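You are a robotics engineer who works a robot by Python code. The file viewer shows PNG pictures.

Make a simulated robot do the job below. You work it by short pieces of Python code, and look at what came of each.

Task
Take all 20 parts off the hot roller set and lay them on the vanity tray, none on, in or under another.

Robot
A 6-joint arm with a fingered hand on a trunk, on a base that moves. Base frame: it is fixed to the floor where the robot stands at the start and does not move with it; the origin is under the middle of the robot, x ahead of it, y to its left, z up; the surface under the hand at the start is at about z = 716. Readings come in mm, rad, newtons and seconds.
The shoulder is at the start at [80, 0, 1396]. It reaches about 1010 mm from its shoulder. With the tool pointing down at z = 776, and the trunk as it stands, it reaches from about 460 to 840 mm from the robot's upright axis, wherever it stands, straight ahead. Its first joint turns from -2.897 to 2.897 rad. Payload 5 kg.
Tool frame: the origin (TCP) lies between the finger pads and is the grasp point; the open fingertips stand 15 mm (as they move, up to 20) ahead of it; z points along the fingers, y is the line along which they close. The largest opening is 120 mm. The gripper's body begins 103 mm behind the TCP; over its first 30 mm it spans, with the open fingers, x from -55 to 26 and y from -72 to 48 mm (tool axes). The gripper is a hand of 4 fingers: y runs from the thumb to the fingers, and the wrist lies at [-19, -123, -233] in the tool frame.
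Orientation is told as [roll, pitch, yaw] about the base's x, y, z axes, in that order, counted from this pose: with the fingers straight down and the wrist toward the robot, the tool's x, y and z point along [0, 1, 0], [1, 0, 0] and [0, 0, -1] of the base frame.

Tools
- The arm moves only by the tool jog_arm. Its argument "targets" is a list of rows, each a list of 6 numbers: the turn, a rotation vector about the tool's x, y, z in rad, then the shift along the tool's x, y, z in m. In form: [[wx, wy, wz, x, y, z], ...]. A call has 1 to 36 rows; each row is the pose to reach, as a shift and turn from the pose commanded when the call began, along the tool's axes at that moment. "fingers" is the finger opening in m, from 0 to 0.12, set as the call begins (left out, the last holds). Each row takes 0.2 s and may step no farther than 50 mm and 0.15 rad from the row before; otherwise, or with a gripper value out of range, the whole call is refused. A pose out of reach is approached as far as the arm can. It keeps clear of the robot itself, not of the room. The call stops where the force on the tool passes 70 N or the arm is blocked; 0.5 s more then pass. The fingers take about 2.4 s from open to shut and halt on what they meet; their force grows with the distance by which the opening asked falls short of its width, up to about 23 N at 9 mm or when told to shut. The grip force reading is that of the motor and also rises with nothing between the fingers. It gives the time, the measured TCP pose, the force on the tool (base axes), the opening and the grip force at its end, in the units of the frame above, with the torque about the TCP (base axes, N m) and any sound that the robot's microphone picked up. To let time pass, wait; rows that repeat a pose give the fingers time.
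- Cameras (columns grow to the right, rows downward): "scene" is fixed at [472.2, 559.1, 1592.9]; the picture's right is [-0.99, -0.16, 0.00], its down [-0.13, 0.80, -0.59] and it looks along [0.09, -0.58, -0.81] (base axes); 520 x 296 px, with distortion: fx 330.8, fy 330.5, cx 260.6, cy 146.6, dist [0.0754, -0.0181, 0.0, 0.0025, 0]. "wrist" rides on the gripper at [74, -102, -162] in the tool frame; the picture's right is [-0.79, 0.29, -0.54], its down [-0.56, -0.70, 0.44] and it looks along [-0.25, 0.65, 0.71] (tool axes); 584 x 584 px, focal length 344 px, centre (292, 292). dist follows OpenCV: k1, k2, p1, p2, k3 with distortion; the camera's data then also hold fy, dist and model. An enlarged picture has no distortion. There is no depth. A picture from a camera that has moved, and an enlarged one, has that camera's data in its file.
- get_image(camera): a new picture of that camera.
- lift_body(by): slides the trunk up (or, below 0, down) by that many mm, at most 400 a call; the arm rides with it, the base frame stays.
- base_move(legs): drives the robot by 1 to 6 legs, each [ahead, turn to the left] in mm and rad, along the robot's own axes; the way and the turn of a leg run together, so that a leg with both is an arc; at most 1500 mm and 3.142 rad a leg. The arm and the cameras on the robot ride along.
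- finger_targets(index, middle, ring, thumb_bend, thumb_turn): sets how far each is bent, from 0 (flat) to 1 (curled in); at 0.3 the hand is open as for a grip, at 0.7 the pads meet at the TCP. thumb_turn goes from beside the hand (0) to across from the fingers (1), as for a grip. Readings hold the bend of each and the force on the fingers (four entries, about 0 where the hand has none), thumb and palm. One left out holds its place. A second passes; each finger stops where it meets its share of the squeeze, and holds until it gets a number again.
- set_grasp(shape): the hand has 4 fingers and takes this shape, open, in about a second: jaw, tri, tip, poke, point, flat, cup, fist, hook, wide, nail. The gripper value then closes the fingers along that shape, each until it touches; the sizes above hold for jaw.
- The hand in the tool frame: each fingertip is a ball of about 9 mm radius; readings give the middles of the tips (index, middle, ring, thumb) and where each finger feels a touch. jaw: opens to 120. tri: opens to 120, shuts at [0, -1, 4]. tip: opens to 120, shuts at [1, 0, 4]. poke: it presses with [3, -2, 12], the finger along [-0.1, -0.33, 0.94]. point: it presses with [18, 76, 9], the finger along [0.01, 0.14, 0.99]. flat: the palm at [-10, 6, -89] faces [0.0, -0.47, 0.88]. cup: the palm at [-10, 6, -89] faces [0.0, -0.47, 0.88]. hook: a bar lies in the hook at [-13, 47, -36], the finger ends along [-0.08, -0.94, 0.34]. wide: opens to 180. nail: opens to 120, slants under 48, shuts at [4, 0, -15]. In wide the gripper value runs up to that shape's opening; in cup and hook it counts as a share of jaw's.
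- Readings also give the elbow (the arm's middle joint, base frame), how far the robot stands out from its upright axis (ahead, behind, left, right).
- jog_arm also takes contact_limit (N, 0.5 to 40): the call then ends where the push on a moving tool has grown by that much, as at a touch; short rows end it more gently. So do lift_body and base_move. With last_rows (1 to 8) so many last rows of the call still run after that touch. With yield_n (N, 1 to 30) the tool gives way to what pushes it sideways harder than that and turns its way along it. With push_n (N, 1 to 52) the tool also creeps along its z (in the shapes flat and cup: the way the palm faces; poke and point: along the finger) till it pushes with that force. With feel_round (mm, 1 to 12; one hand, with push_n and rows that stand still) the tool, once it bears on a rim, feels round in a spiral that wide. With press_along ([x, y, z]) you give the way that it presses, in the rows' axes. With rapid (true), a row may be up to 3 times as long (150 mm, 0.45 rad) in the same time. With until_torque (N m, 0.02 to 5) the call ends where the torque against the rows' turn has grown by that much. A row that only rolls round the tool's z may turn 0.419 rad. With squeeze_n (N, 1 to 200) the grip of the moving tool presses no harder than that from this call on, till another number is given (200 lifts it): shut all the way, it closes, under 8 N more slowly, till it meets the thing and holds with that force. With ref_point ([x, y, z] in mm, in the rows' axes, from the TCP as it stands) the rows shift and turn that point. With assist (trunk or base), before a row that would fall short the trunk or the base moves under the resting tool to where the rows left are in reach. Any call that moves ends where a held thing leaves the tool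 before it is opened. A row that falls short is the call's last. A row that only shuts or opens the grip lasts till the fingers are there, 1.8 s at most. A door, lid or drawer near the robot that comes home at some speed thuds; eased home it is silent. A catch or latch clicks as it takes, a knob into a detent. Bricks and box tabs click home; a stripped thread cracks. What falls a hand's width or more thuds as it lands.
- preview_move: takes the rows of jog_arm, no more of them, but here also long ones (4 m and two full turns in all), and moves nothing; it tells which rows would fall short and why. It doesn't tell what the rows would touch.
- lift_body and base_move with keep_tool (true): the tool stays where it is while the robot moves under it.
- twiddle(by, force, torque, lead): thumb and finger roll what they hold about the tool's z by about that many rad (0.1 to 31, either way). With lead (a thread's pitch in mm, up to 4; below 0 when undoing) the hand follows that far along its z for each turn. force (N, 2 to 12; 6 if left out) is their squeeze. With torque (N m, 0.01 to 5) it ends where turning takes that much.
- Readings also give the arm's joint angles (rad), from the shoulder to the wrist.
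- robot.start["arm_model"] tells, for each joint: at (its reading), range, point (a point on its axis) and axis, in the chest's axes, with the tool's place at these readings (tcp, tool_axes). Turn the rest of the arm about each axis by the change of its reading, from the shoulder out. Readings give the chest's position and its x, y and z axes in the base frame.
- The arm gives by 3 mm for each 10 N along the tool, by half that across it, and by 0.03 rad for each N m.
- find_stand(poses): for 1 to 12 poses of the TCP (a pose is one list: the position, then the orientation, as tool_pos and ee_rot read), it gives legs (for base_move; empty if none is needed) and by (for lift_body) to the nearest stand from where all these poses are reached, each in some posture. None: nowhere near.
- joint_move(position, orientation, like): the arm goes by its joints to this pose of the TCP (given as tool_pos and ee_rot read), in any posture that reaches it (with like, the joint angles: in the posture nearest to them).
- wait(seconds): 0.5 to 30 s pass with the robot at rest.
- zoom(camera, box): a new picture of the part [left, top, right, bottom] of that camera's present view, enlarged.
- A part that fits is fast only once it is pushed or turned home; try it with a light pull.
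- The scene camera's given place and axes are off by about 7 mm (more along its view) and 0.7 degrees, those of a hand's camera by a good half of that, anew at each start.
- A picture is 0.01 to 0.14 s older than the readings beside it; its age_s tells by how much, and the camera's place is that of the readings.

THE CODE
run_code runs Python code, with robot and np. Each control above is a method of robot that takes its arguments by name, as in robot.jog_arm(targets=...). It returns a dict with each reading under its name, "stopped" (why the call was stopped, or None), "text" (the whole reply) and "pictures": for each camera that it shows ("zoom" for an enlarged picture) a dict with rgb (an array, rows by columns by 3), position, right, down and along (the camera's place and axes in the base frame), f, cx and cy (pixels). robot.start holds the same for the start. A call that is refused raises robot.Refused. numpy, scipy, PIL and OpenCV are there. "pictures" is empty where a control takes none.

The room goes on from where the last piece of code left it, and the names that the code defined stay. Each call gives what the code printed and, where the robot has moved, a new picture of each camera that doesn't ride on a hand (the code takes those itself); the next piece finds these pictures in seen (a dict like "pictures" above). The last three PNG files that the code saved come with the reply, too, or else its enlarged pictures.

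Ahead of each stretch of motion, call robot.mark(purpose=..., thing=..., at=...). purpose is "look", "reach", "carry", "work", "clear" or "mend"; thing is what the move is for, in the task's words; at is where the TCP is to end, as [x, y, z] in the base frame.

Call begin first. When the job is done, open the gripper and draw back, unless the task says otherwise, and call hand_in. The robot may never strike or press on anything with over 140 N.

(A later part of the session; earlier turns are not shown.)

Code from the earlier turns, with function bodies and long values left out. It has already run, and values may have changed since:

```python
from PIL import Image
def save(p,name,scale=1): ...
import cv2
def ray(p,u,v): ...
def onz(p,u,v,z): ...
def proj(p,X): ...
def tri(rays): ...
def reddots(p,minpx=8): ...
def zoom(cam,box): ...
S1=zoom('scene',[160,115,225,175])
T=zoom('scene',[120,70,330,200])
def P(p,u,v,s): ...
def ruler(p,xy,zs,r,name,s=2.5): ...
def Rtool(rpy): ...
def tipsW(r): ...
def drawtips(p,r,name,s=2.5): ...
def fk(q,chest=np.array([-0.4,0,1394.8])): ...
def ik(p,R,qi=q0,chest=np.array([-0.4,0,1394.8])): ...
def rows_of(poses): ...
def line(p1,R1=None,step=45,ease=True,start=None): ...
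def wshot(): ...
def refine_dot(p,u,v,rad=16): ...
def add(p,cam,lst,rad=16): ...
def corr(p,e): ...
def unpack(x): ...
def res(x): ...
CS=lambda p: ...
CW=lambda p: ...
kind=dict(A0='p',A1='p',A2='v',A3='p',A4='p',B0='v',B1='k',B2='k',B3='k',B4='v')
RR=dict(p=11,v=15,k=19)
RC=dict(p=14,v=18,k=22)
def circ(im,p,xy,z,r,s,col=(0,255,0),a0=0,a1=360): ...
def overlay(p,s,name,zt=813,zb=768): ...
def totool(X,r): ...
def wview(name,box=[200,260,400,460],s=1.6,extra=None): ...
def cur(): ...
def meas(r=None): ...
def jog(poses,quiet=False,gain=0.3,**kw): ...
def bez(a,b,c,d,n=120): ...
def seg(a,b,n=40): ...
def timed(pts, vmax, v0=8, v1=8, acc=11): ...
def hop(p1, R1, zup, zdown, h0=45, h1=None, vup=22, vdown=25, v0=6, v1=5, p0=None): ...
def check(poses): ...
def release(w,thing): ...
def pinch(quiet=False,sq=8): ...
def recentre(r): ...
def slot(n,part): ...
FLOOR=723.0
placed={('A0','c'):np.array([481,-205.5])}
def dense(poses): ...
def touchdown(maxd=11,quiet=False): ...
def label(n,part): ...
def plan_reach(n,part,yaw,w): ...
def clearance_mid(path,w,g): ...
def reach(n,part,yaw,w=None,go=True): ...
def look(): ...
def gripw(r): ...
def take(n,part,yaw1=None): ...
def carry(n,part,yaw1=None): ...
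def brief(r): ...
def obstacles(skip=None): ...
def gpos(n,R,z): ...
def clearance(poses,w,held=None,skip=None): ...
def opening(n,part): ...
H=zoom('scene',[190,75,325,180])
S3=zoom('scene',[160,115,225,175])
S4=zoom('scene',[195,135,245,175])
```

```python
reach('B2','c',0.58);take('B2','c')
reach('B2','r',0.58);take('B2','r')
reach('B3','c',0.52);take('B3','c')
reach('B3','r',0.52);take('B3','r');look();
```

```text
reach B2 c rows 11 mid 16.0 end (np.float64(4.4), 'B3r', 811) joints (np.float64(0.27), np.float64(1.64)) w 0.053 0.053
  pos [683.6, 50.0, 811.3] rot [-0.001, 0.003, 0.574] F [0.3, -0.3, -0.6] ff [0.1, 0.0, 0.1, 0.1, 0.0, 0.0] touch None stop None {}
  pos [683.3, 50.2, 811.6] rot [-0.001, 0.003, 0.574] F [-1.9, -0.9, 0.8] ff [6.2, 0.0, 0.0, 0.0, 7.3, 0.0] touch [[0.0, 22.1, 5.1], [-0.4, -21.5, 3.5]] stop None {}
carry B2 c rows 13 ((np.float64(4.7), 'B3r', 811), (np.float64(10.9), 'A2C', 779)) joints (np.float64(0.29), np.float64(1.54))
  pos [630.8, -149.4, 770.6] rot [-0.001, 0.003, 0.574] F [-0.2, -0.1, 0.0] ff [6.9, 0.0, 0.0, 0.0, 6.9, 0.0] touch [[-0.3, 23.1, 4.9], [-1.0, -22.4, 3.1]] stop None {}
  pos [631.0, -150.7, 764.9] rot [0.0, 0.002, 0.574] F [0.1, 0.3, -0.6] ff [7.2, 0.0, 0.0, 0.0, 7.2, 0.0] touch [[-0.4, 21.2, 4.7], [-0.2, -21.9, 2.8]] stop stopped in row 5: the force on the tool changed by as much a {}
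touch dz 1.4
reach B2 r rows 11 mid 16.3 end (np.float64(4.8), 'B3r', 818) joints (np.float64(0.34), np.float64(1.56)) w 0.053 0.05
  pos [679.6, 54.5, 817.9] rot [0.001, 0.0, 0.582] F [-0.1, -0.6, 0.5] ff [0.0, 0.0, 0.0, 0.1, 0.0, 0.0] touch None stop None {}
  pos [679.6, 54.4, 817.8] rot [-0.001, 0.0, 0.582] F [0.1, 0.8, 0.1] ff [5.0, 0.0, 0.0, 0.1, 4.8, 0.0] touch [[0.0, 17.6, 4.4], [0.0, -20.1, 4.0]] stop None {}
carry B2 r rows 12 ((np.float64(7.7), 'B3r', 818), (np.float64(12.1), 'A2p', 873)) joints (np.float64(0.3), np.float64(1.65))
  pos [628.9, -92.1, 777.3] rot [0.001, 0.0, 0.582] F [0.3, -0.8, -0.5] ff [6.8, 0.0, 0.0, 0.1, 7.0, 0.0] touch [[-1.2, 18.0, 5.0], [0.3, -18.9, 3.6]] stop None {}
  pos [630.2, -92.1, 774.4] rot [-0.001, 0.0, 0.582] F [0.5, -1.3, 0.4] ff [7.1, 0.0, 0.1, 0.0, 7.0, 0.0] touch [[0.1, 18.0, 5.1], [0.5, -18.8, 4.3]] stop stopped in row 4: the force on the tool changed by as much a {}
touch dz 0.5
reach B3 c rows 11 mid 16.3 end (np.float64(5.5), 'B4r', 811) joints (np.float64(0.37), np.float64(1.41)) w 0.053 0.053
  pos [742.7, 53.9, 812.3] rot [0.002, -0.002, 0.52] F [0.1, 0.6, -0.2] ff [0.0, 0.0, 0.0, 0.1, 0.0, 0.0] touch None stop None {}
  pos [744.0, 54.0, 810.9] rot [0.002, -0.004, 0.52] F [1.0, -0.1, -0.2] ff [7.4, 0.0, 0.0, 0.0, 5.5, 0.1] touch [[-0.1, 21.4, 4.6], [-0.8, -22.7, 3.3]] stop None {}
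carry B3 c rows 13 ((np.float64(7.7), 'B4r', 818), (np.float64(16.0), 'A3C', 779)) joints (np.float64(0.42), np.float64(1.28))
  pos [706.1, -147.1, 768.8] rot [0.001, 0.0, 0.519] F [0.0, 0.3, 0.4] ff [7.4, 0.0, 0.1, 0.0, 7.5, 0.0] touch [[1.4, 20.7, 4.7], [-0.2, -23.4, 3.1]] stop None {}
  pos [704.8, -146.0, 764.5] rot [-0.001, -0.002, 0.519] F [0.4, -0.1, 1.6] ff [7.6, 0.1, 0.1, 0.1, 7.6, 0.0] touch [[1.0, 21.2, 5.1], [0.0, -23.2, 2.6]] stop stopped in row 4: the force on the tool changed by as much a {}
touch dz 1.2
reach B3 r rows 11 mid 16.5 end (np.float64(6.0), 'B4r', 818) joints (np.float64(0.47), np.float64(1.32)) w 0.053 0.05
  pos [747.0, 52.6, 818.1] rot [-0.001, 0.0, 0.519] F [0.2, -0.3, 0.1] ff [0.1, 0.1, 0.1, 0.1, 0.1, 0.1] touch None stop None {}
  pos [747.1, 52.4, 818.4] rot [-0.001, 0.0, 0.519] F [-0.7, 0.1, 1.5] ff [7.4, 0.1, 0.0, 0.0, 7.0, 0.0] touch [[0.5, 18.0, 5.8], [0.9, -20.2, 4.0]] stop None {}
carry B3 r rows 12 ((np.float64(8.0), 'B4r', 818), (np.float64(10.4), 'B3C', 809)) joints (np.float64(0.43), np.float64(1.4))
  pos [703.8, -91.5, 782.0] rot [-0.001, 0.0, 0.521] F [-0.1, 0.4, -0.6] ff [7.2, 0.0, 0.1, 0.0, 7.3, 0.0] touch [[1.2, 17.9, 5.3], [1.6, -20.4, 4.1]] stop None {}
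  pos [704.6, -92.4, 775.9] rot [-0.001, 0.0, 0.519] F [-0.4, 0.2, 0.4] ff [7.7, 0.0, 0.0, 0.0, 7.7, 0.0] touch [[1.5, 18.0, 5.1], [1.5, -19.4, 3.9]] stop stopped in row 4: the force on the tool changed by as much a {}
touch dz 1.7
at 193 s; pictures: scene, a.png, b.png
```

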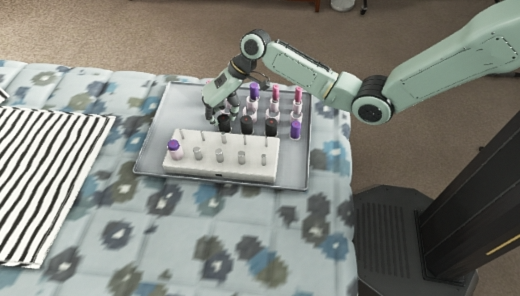

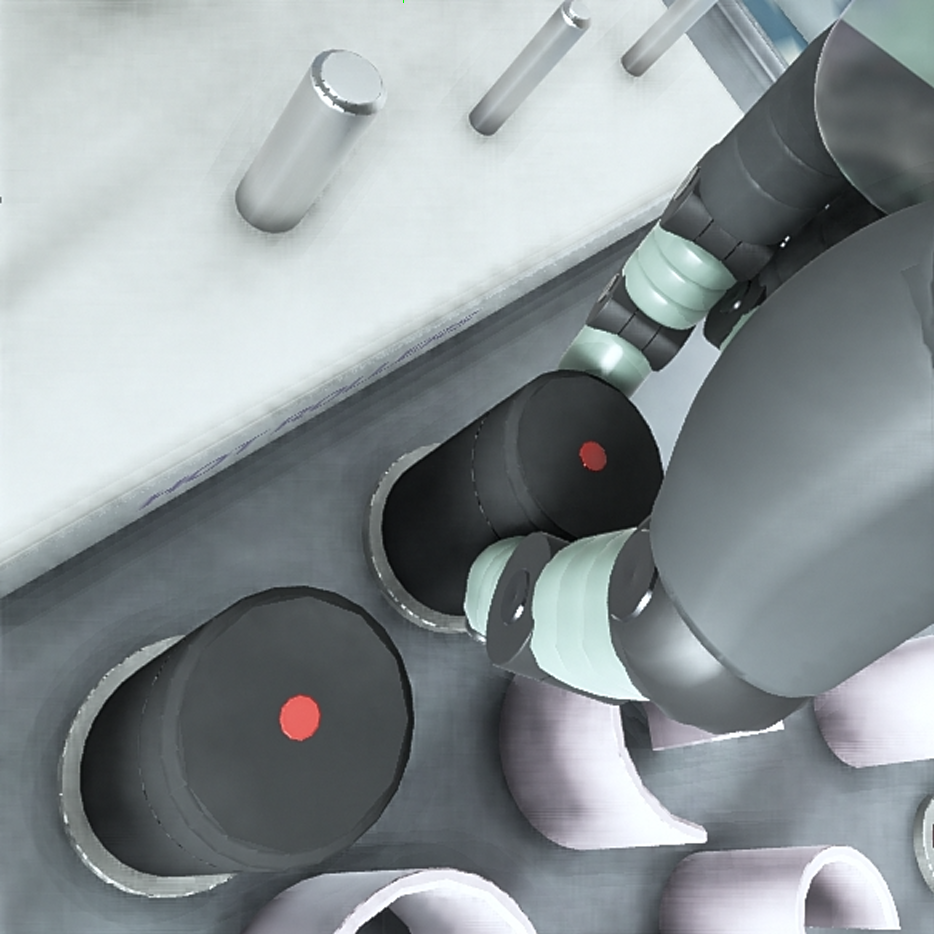

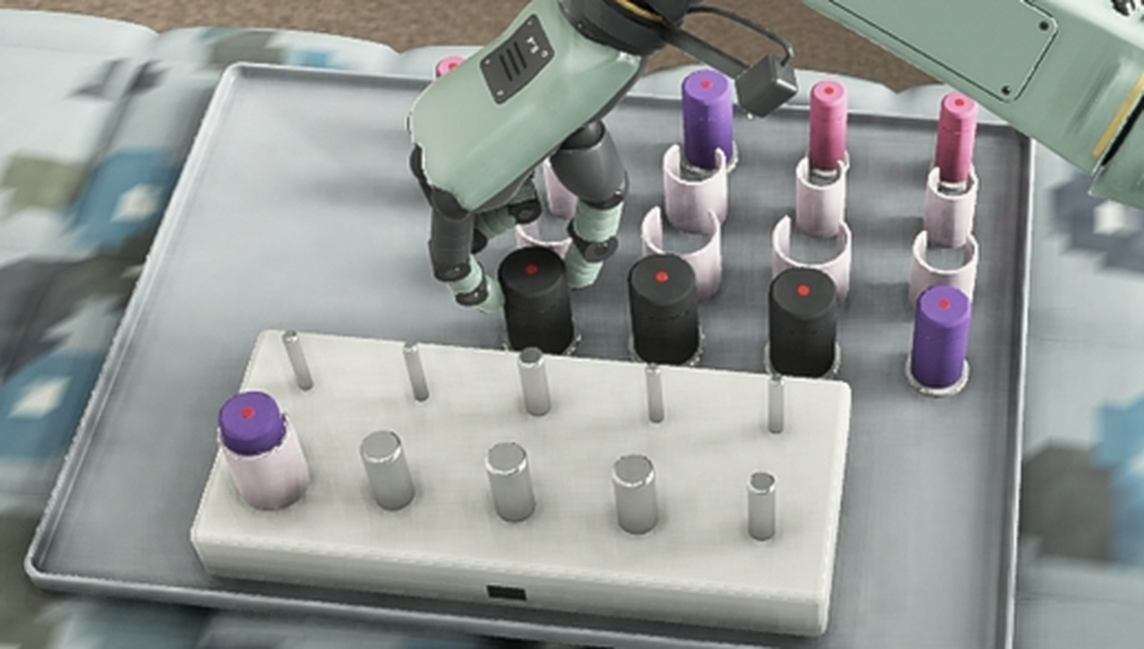

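```python
reach('B4','c',0.42);take('B4','c')
reach('B4','r',0.42);take('B4','r')
p0,Rc=cur();end=np.array([640,-130,930.])
pts=timed(np.vstack([seg(p0,p0+[0,0,40]),bez(p0+[0,0,40],p0+[0,0,100],end+[60,10,-10],end)]),np.r_[[25]*40,[44]*120],10,6)
path=[(p,Rc) for p in pts];print(check(path),clearance(path,46,None,None)[0],len(path))
release(0.046,label('B4','r'))
robot.mark(purpose='clear',thing=label('B4','r'),at=end.tolist())
r=jog(path)
H=zoom('scene',[140,70,320,185]);save(H,'b.png',2.4);save(robot.get_image(camera='wrist')['pictures']['wrist'],'a.png',2)
```

```text
reach B4 c rows 11 mid 17.8 end (np.float64(11.6), 'B3p', 811) joints (np.float64(0.5), np.float64(1.12)) w 0.05 0.045
  pos [809.4, 57.2, 809.8] rot [-0.001, -0.003, 0.424] F [0.3, 0.5, -0.2] ff [0.1, 0.1, 0.0, 0.0, 0.1, 0.1] touch None stop None {}
  pos [809.2, 56.9, 810.3] rot [-0.003, -0.003, 0.424] F [-0.5, 0.3, 0.5] ff [5.7, 0.1, 0.0, 0.1, 6.5, 0.1] touch [[-0.4, 17.7, 3.9], [-0.9, -19.0, 3.4]] stop None {}
carry B4 c rows 13 ((np.float64(15.0), 'B3p', 811), (np.float64(17.3), 'A4C', 769)) joints (np.float64(0.59), np.float64(0.96))
  pos [783.5, -143.2, 768.6] rot [0.001, 0.004, 0.422] F [-0.2, 0.4, -0.4] ff [6.4, 0.0, 0.1, 0.1, 6.4, 0.0] touch [[0.3, 17.6, 3.9], [-1.2, -18.4, 3.0]] stop None {}
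  pos [783.0, -141.9, 762.3] rot [-0.001, 0.004, 0.422] F [-0.2, 0.5, 0.8] ff [6.4, 0.0, 0.0, 0.1, 6.4, 0.1] touch [[-0.1, 18.4, 4.1], [-0.5, -18.9, 3.9]] stop stopped in row 5: the force on the tool changed by as much a {}
touch dz -0.4
reach B4 r rows 11 mid 16.0 end (np.float64(15.9), 'B3p', 818) joints (np.float64(0.63), np.float64(0.97)) w 0.045 0.042
  pos [808.5, 56.5, 817.8] rot [0.003, 0.0, 0.421] F [-0.8, -0.1, -0.3] ff [0.0, 0.0, 0.0, 0.0, 0.1, 0.1] touch None stop None {}
  pos [808.0, 57.6, 816.8] rot [0.003, -0.002, 0.421] F [1.5, 0.4, -0.7] ff [8.0, 0.0, 0.0, 0.0, 7.6, 0.1] touch [[2.0, 13.9, 4.5], [-0.2, -15.5, 3.9]] stop None {}
carry B4 r rows 12 ((np.float64(19.0), 'B3R', 779), (np.float64(11.4), 'A4p', 871)) joints (np.float64(0.59), np.float64(1.1))
  pos [779.8, -86.3, 777.2] rot [0.004, -0.002, 0.421] F [-0.9, 0.2, -0.1] ff [7.6, 0.0, 0.0, 0.0, 7.6, 0.1] touch [[1.8, 14.0, 4.8], [-0.5, -15.8, 4.0]] stop None {}
  pos [779.9, -88.2, 775.7] rot [0.003, -0.002, 0.421] F [0.6, 0.4, 0.1] ff [7.5, 0.1, 0.1, 0.1, 7.6, 0.0] touch [[2.0, 13.5, 5.1], [0.0, -16.8, 3.7]] stop stopped in row 4: the force on the tool changed by as much a {}
touch dz 2.3
(np.float64(0.17), np.float64(1.12)) (np.float64(11.7), 'B3R', 776) 9
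  pos [638.3, -128.9, 929.8] rot [0.001, -0.004, 0.42] F [0.4, 0.2, 1.0] ff [0.0, 0.0, 0.0, 0.0, 0.0, 0.0] touch None stop None {}
at 218 s; pictures: scene, b.png, a.png
```

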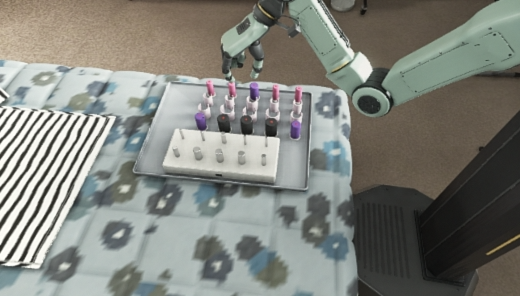

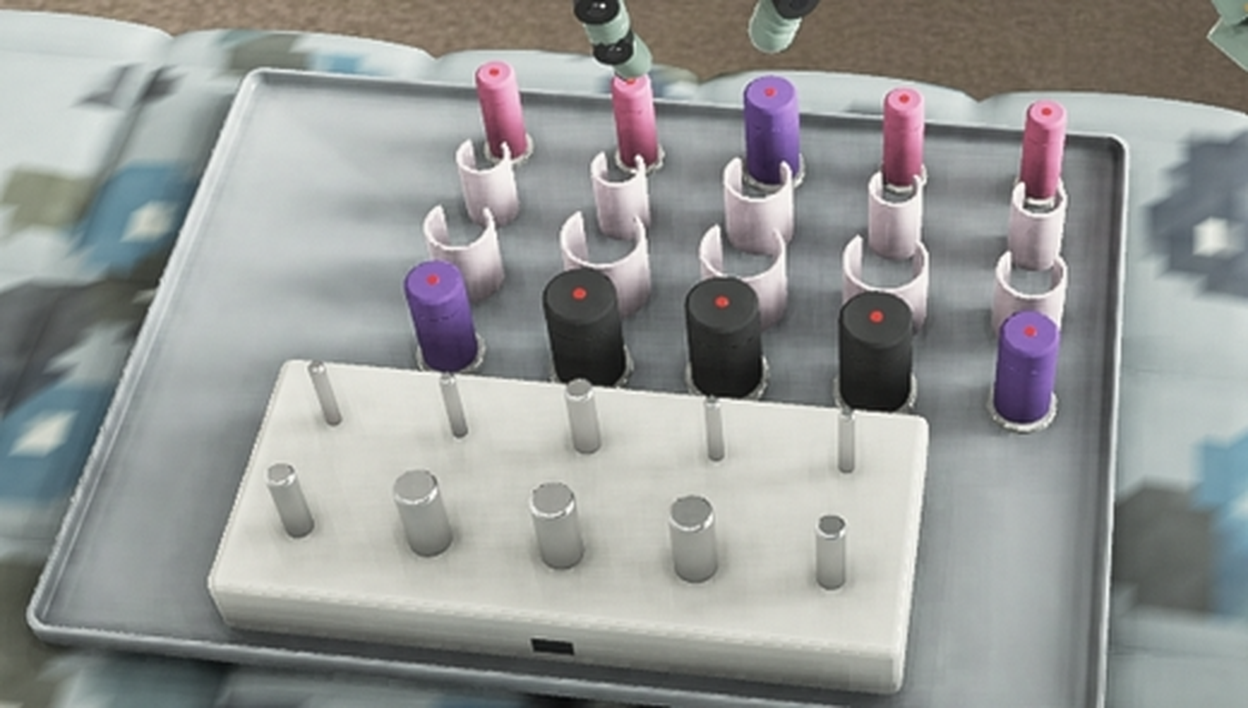

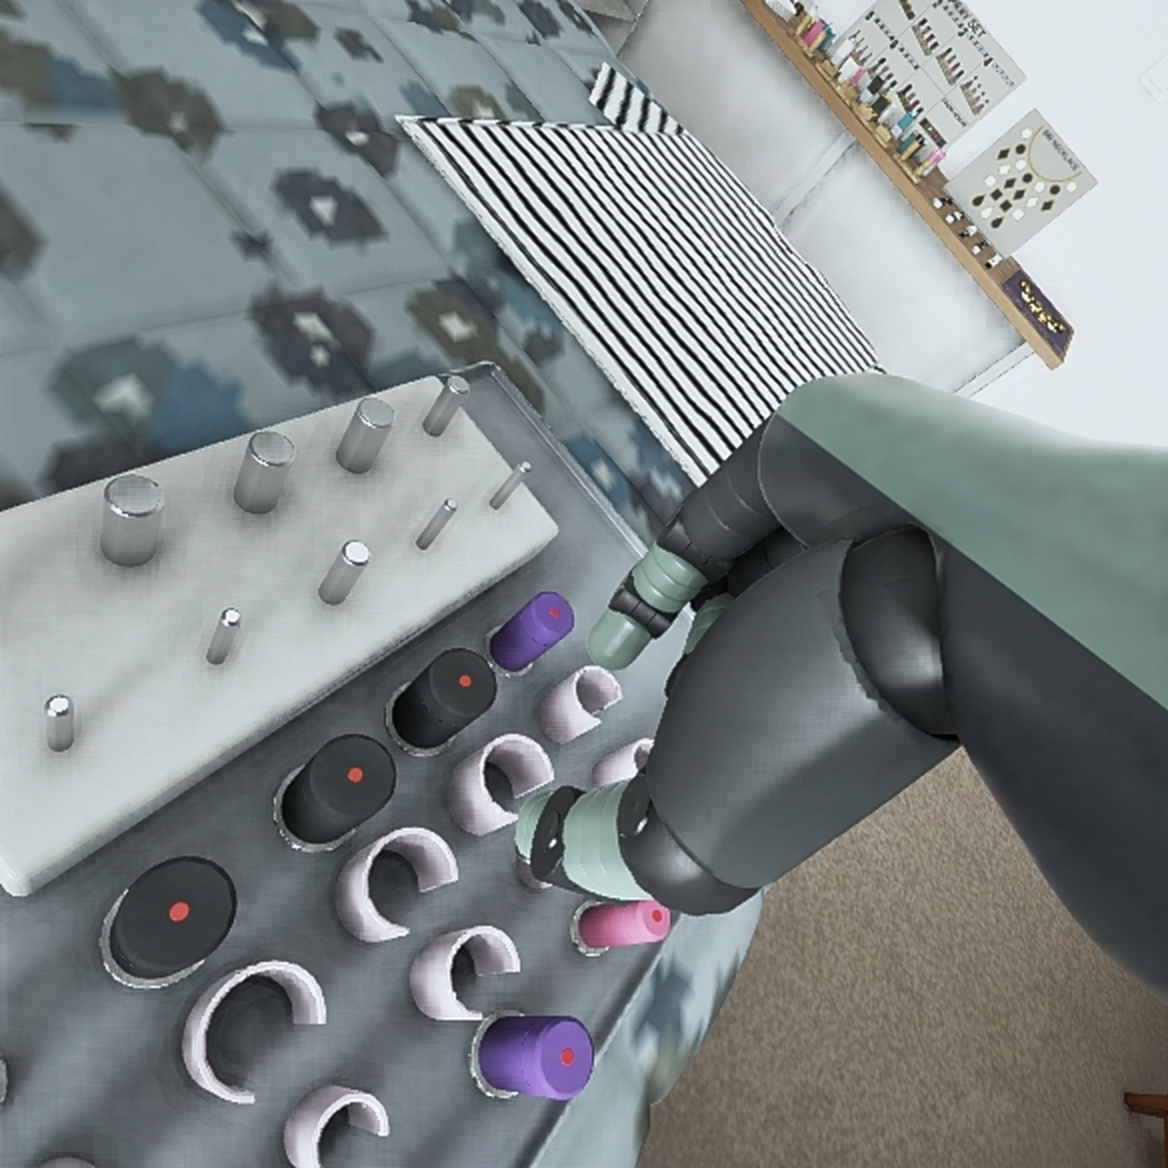

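```python
placed[('B4','r')]=np.array([779.2,-88.9])
F1=CS(zoom('scene',[190,75,315,145]));s=2.5
im=cv2.resize(F1['rgb'],None,fx=s,fy=s,interpolation=cv2.INTER_CUBIC)
for (n,part),xy in placed.items():
    if part=='c': circ(im,F1,xy,FLOOR+43,RC[kind[n]],s)
    else: circ(im,F1,xy,FLOOR+59,RR[kind[n]],s,(255,255,0))
Image.fromarray(im).save('a.png')
ks=list(placed);print(len(ks),sorted((round(float(np.linalg.norm(placed[a]-placed[b])-RC[kind[a[0]]]-RC[kind[b[0]]]),1),a,b) for i,a in enumerate(ks) for b in ks[:i])[:4])
T2=zoom('scene',[120,70,330,200]);Image.fromarray(((T['rgb'].astype(int)+T2['rgb'])//2).astype(np.uint8)).resize((1300,738),Image.LANCZOS).save('b.png')
```

```text
20 [(9.4, ('B2', 'c'), ('A2', 'c')), (9.6, ('B3', 'r'), ('B3', 'c')), (10.3, ('A2', 'r'), ('A2', 'c')), (12.8, ('B1', 'r'), ('B1', 'c'))]
at 218 s; pictures: a.png, b.png
```

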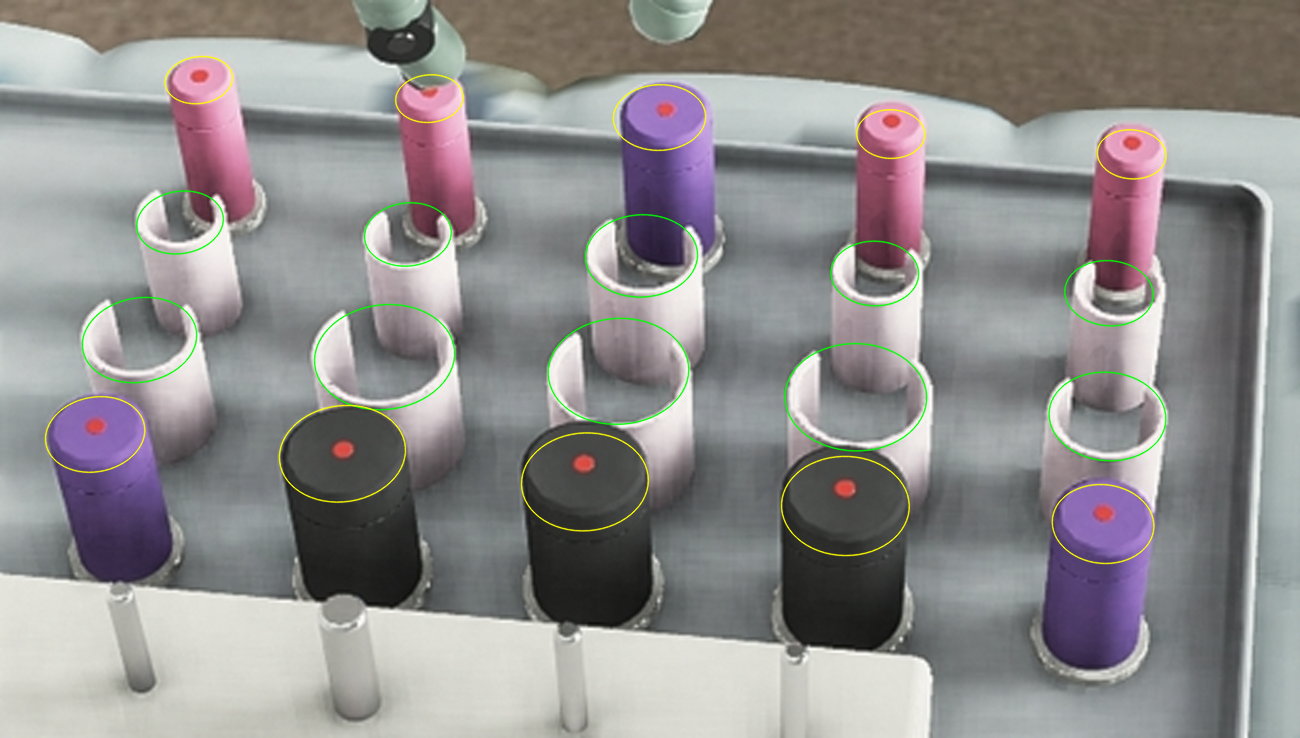

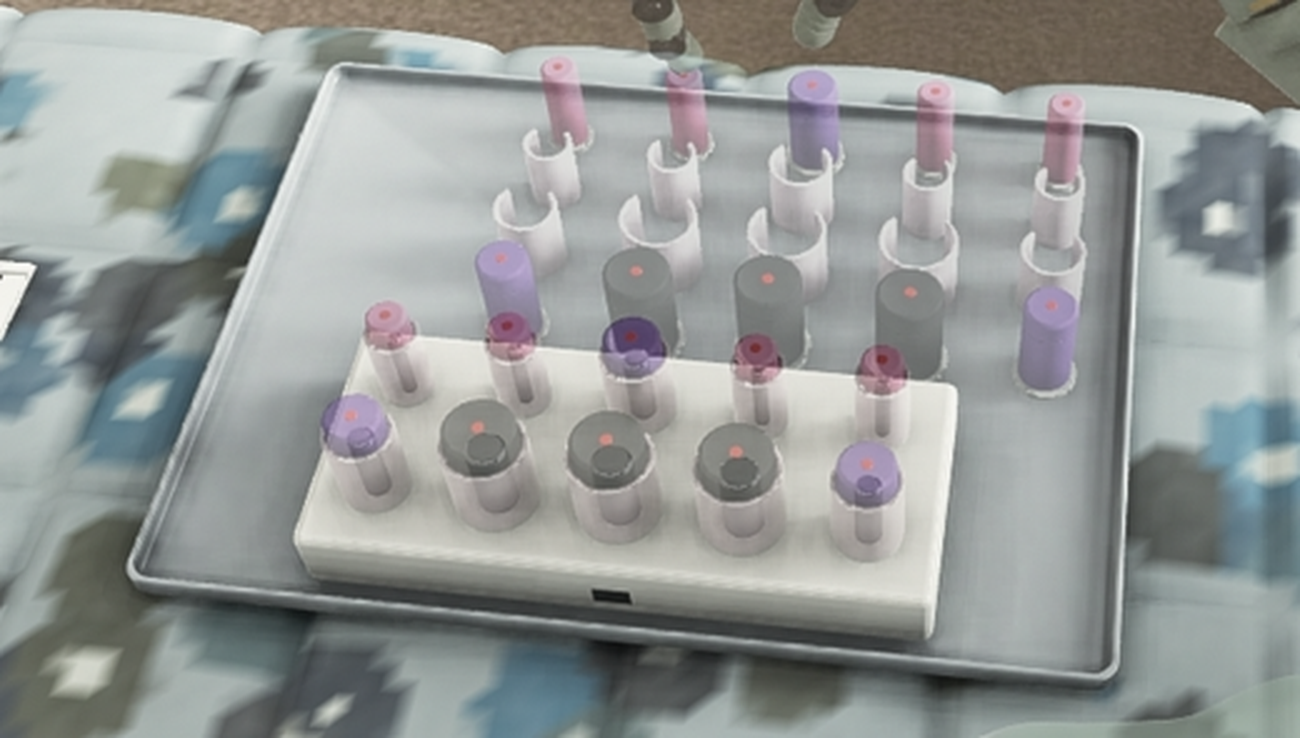

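Request:
hand_in()

```text
Handed in.
```

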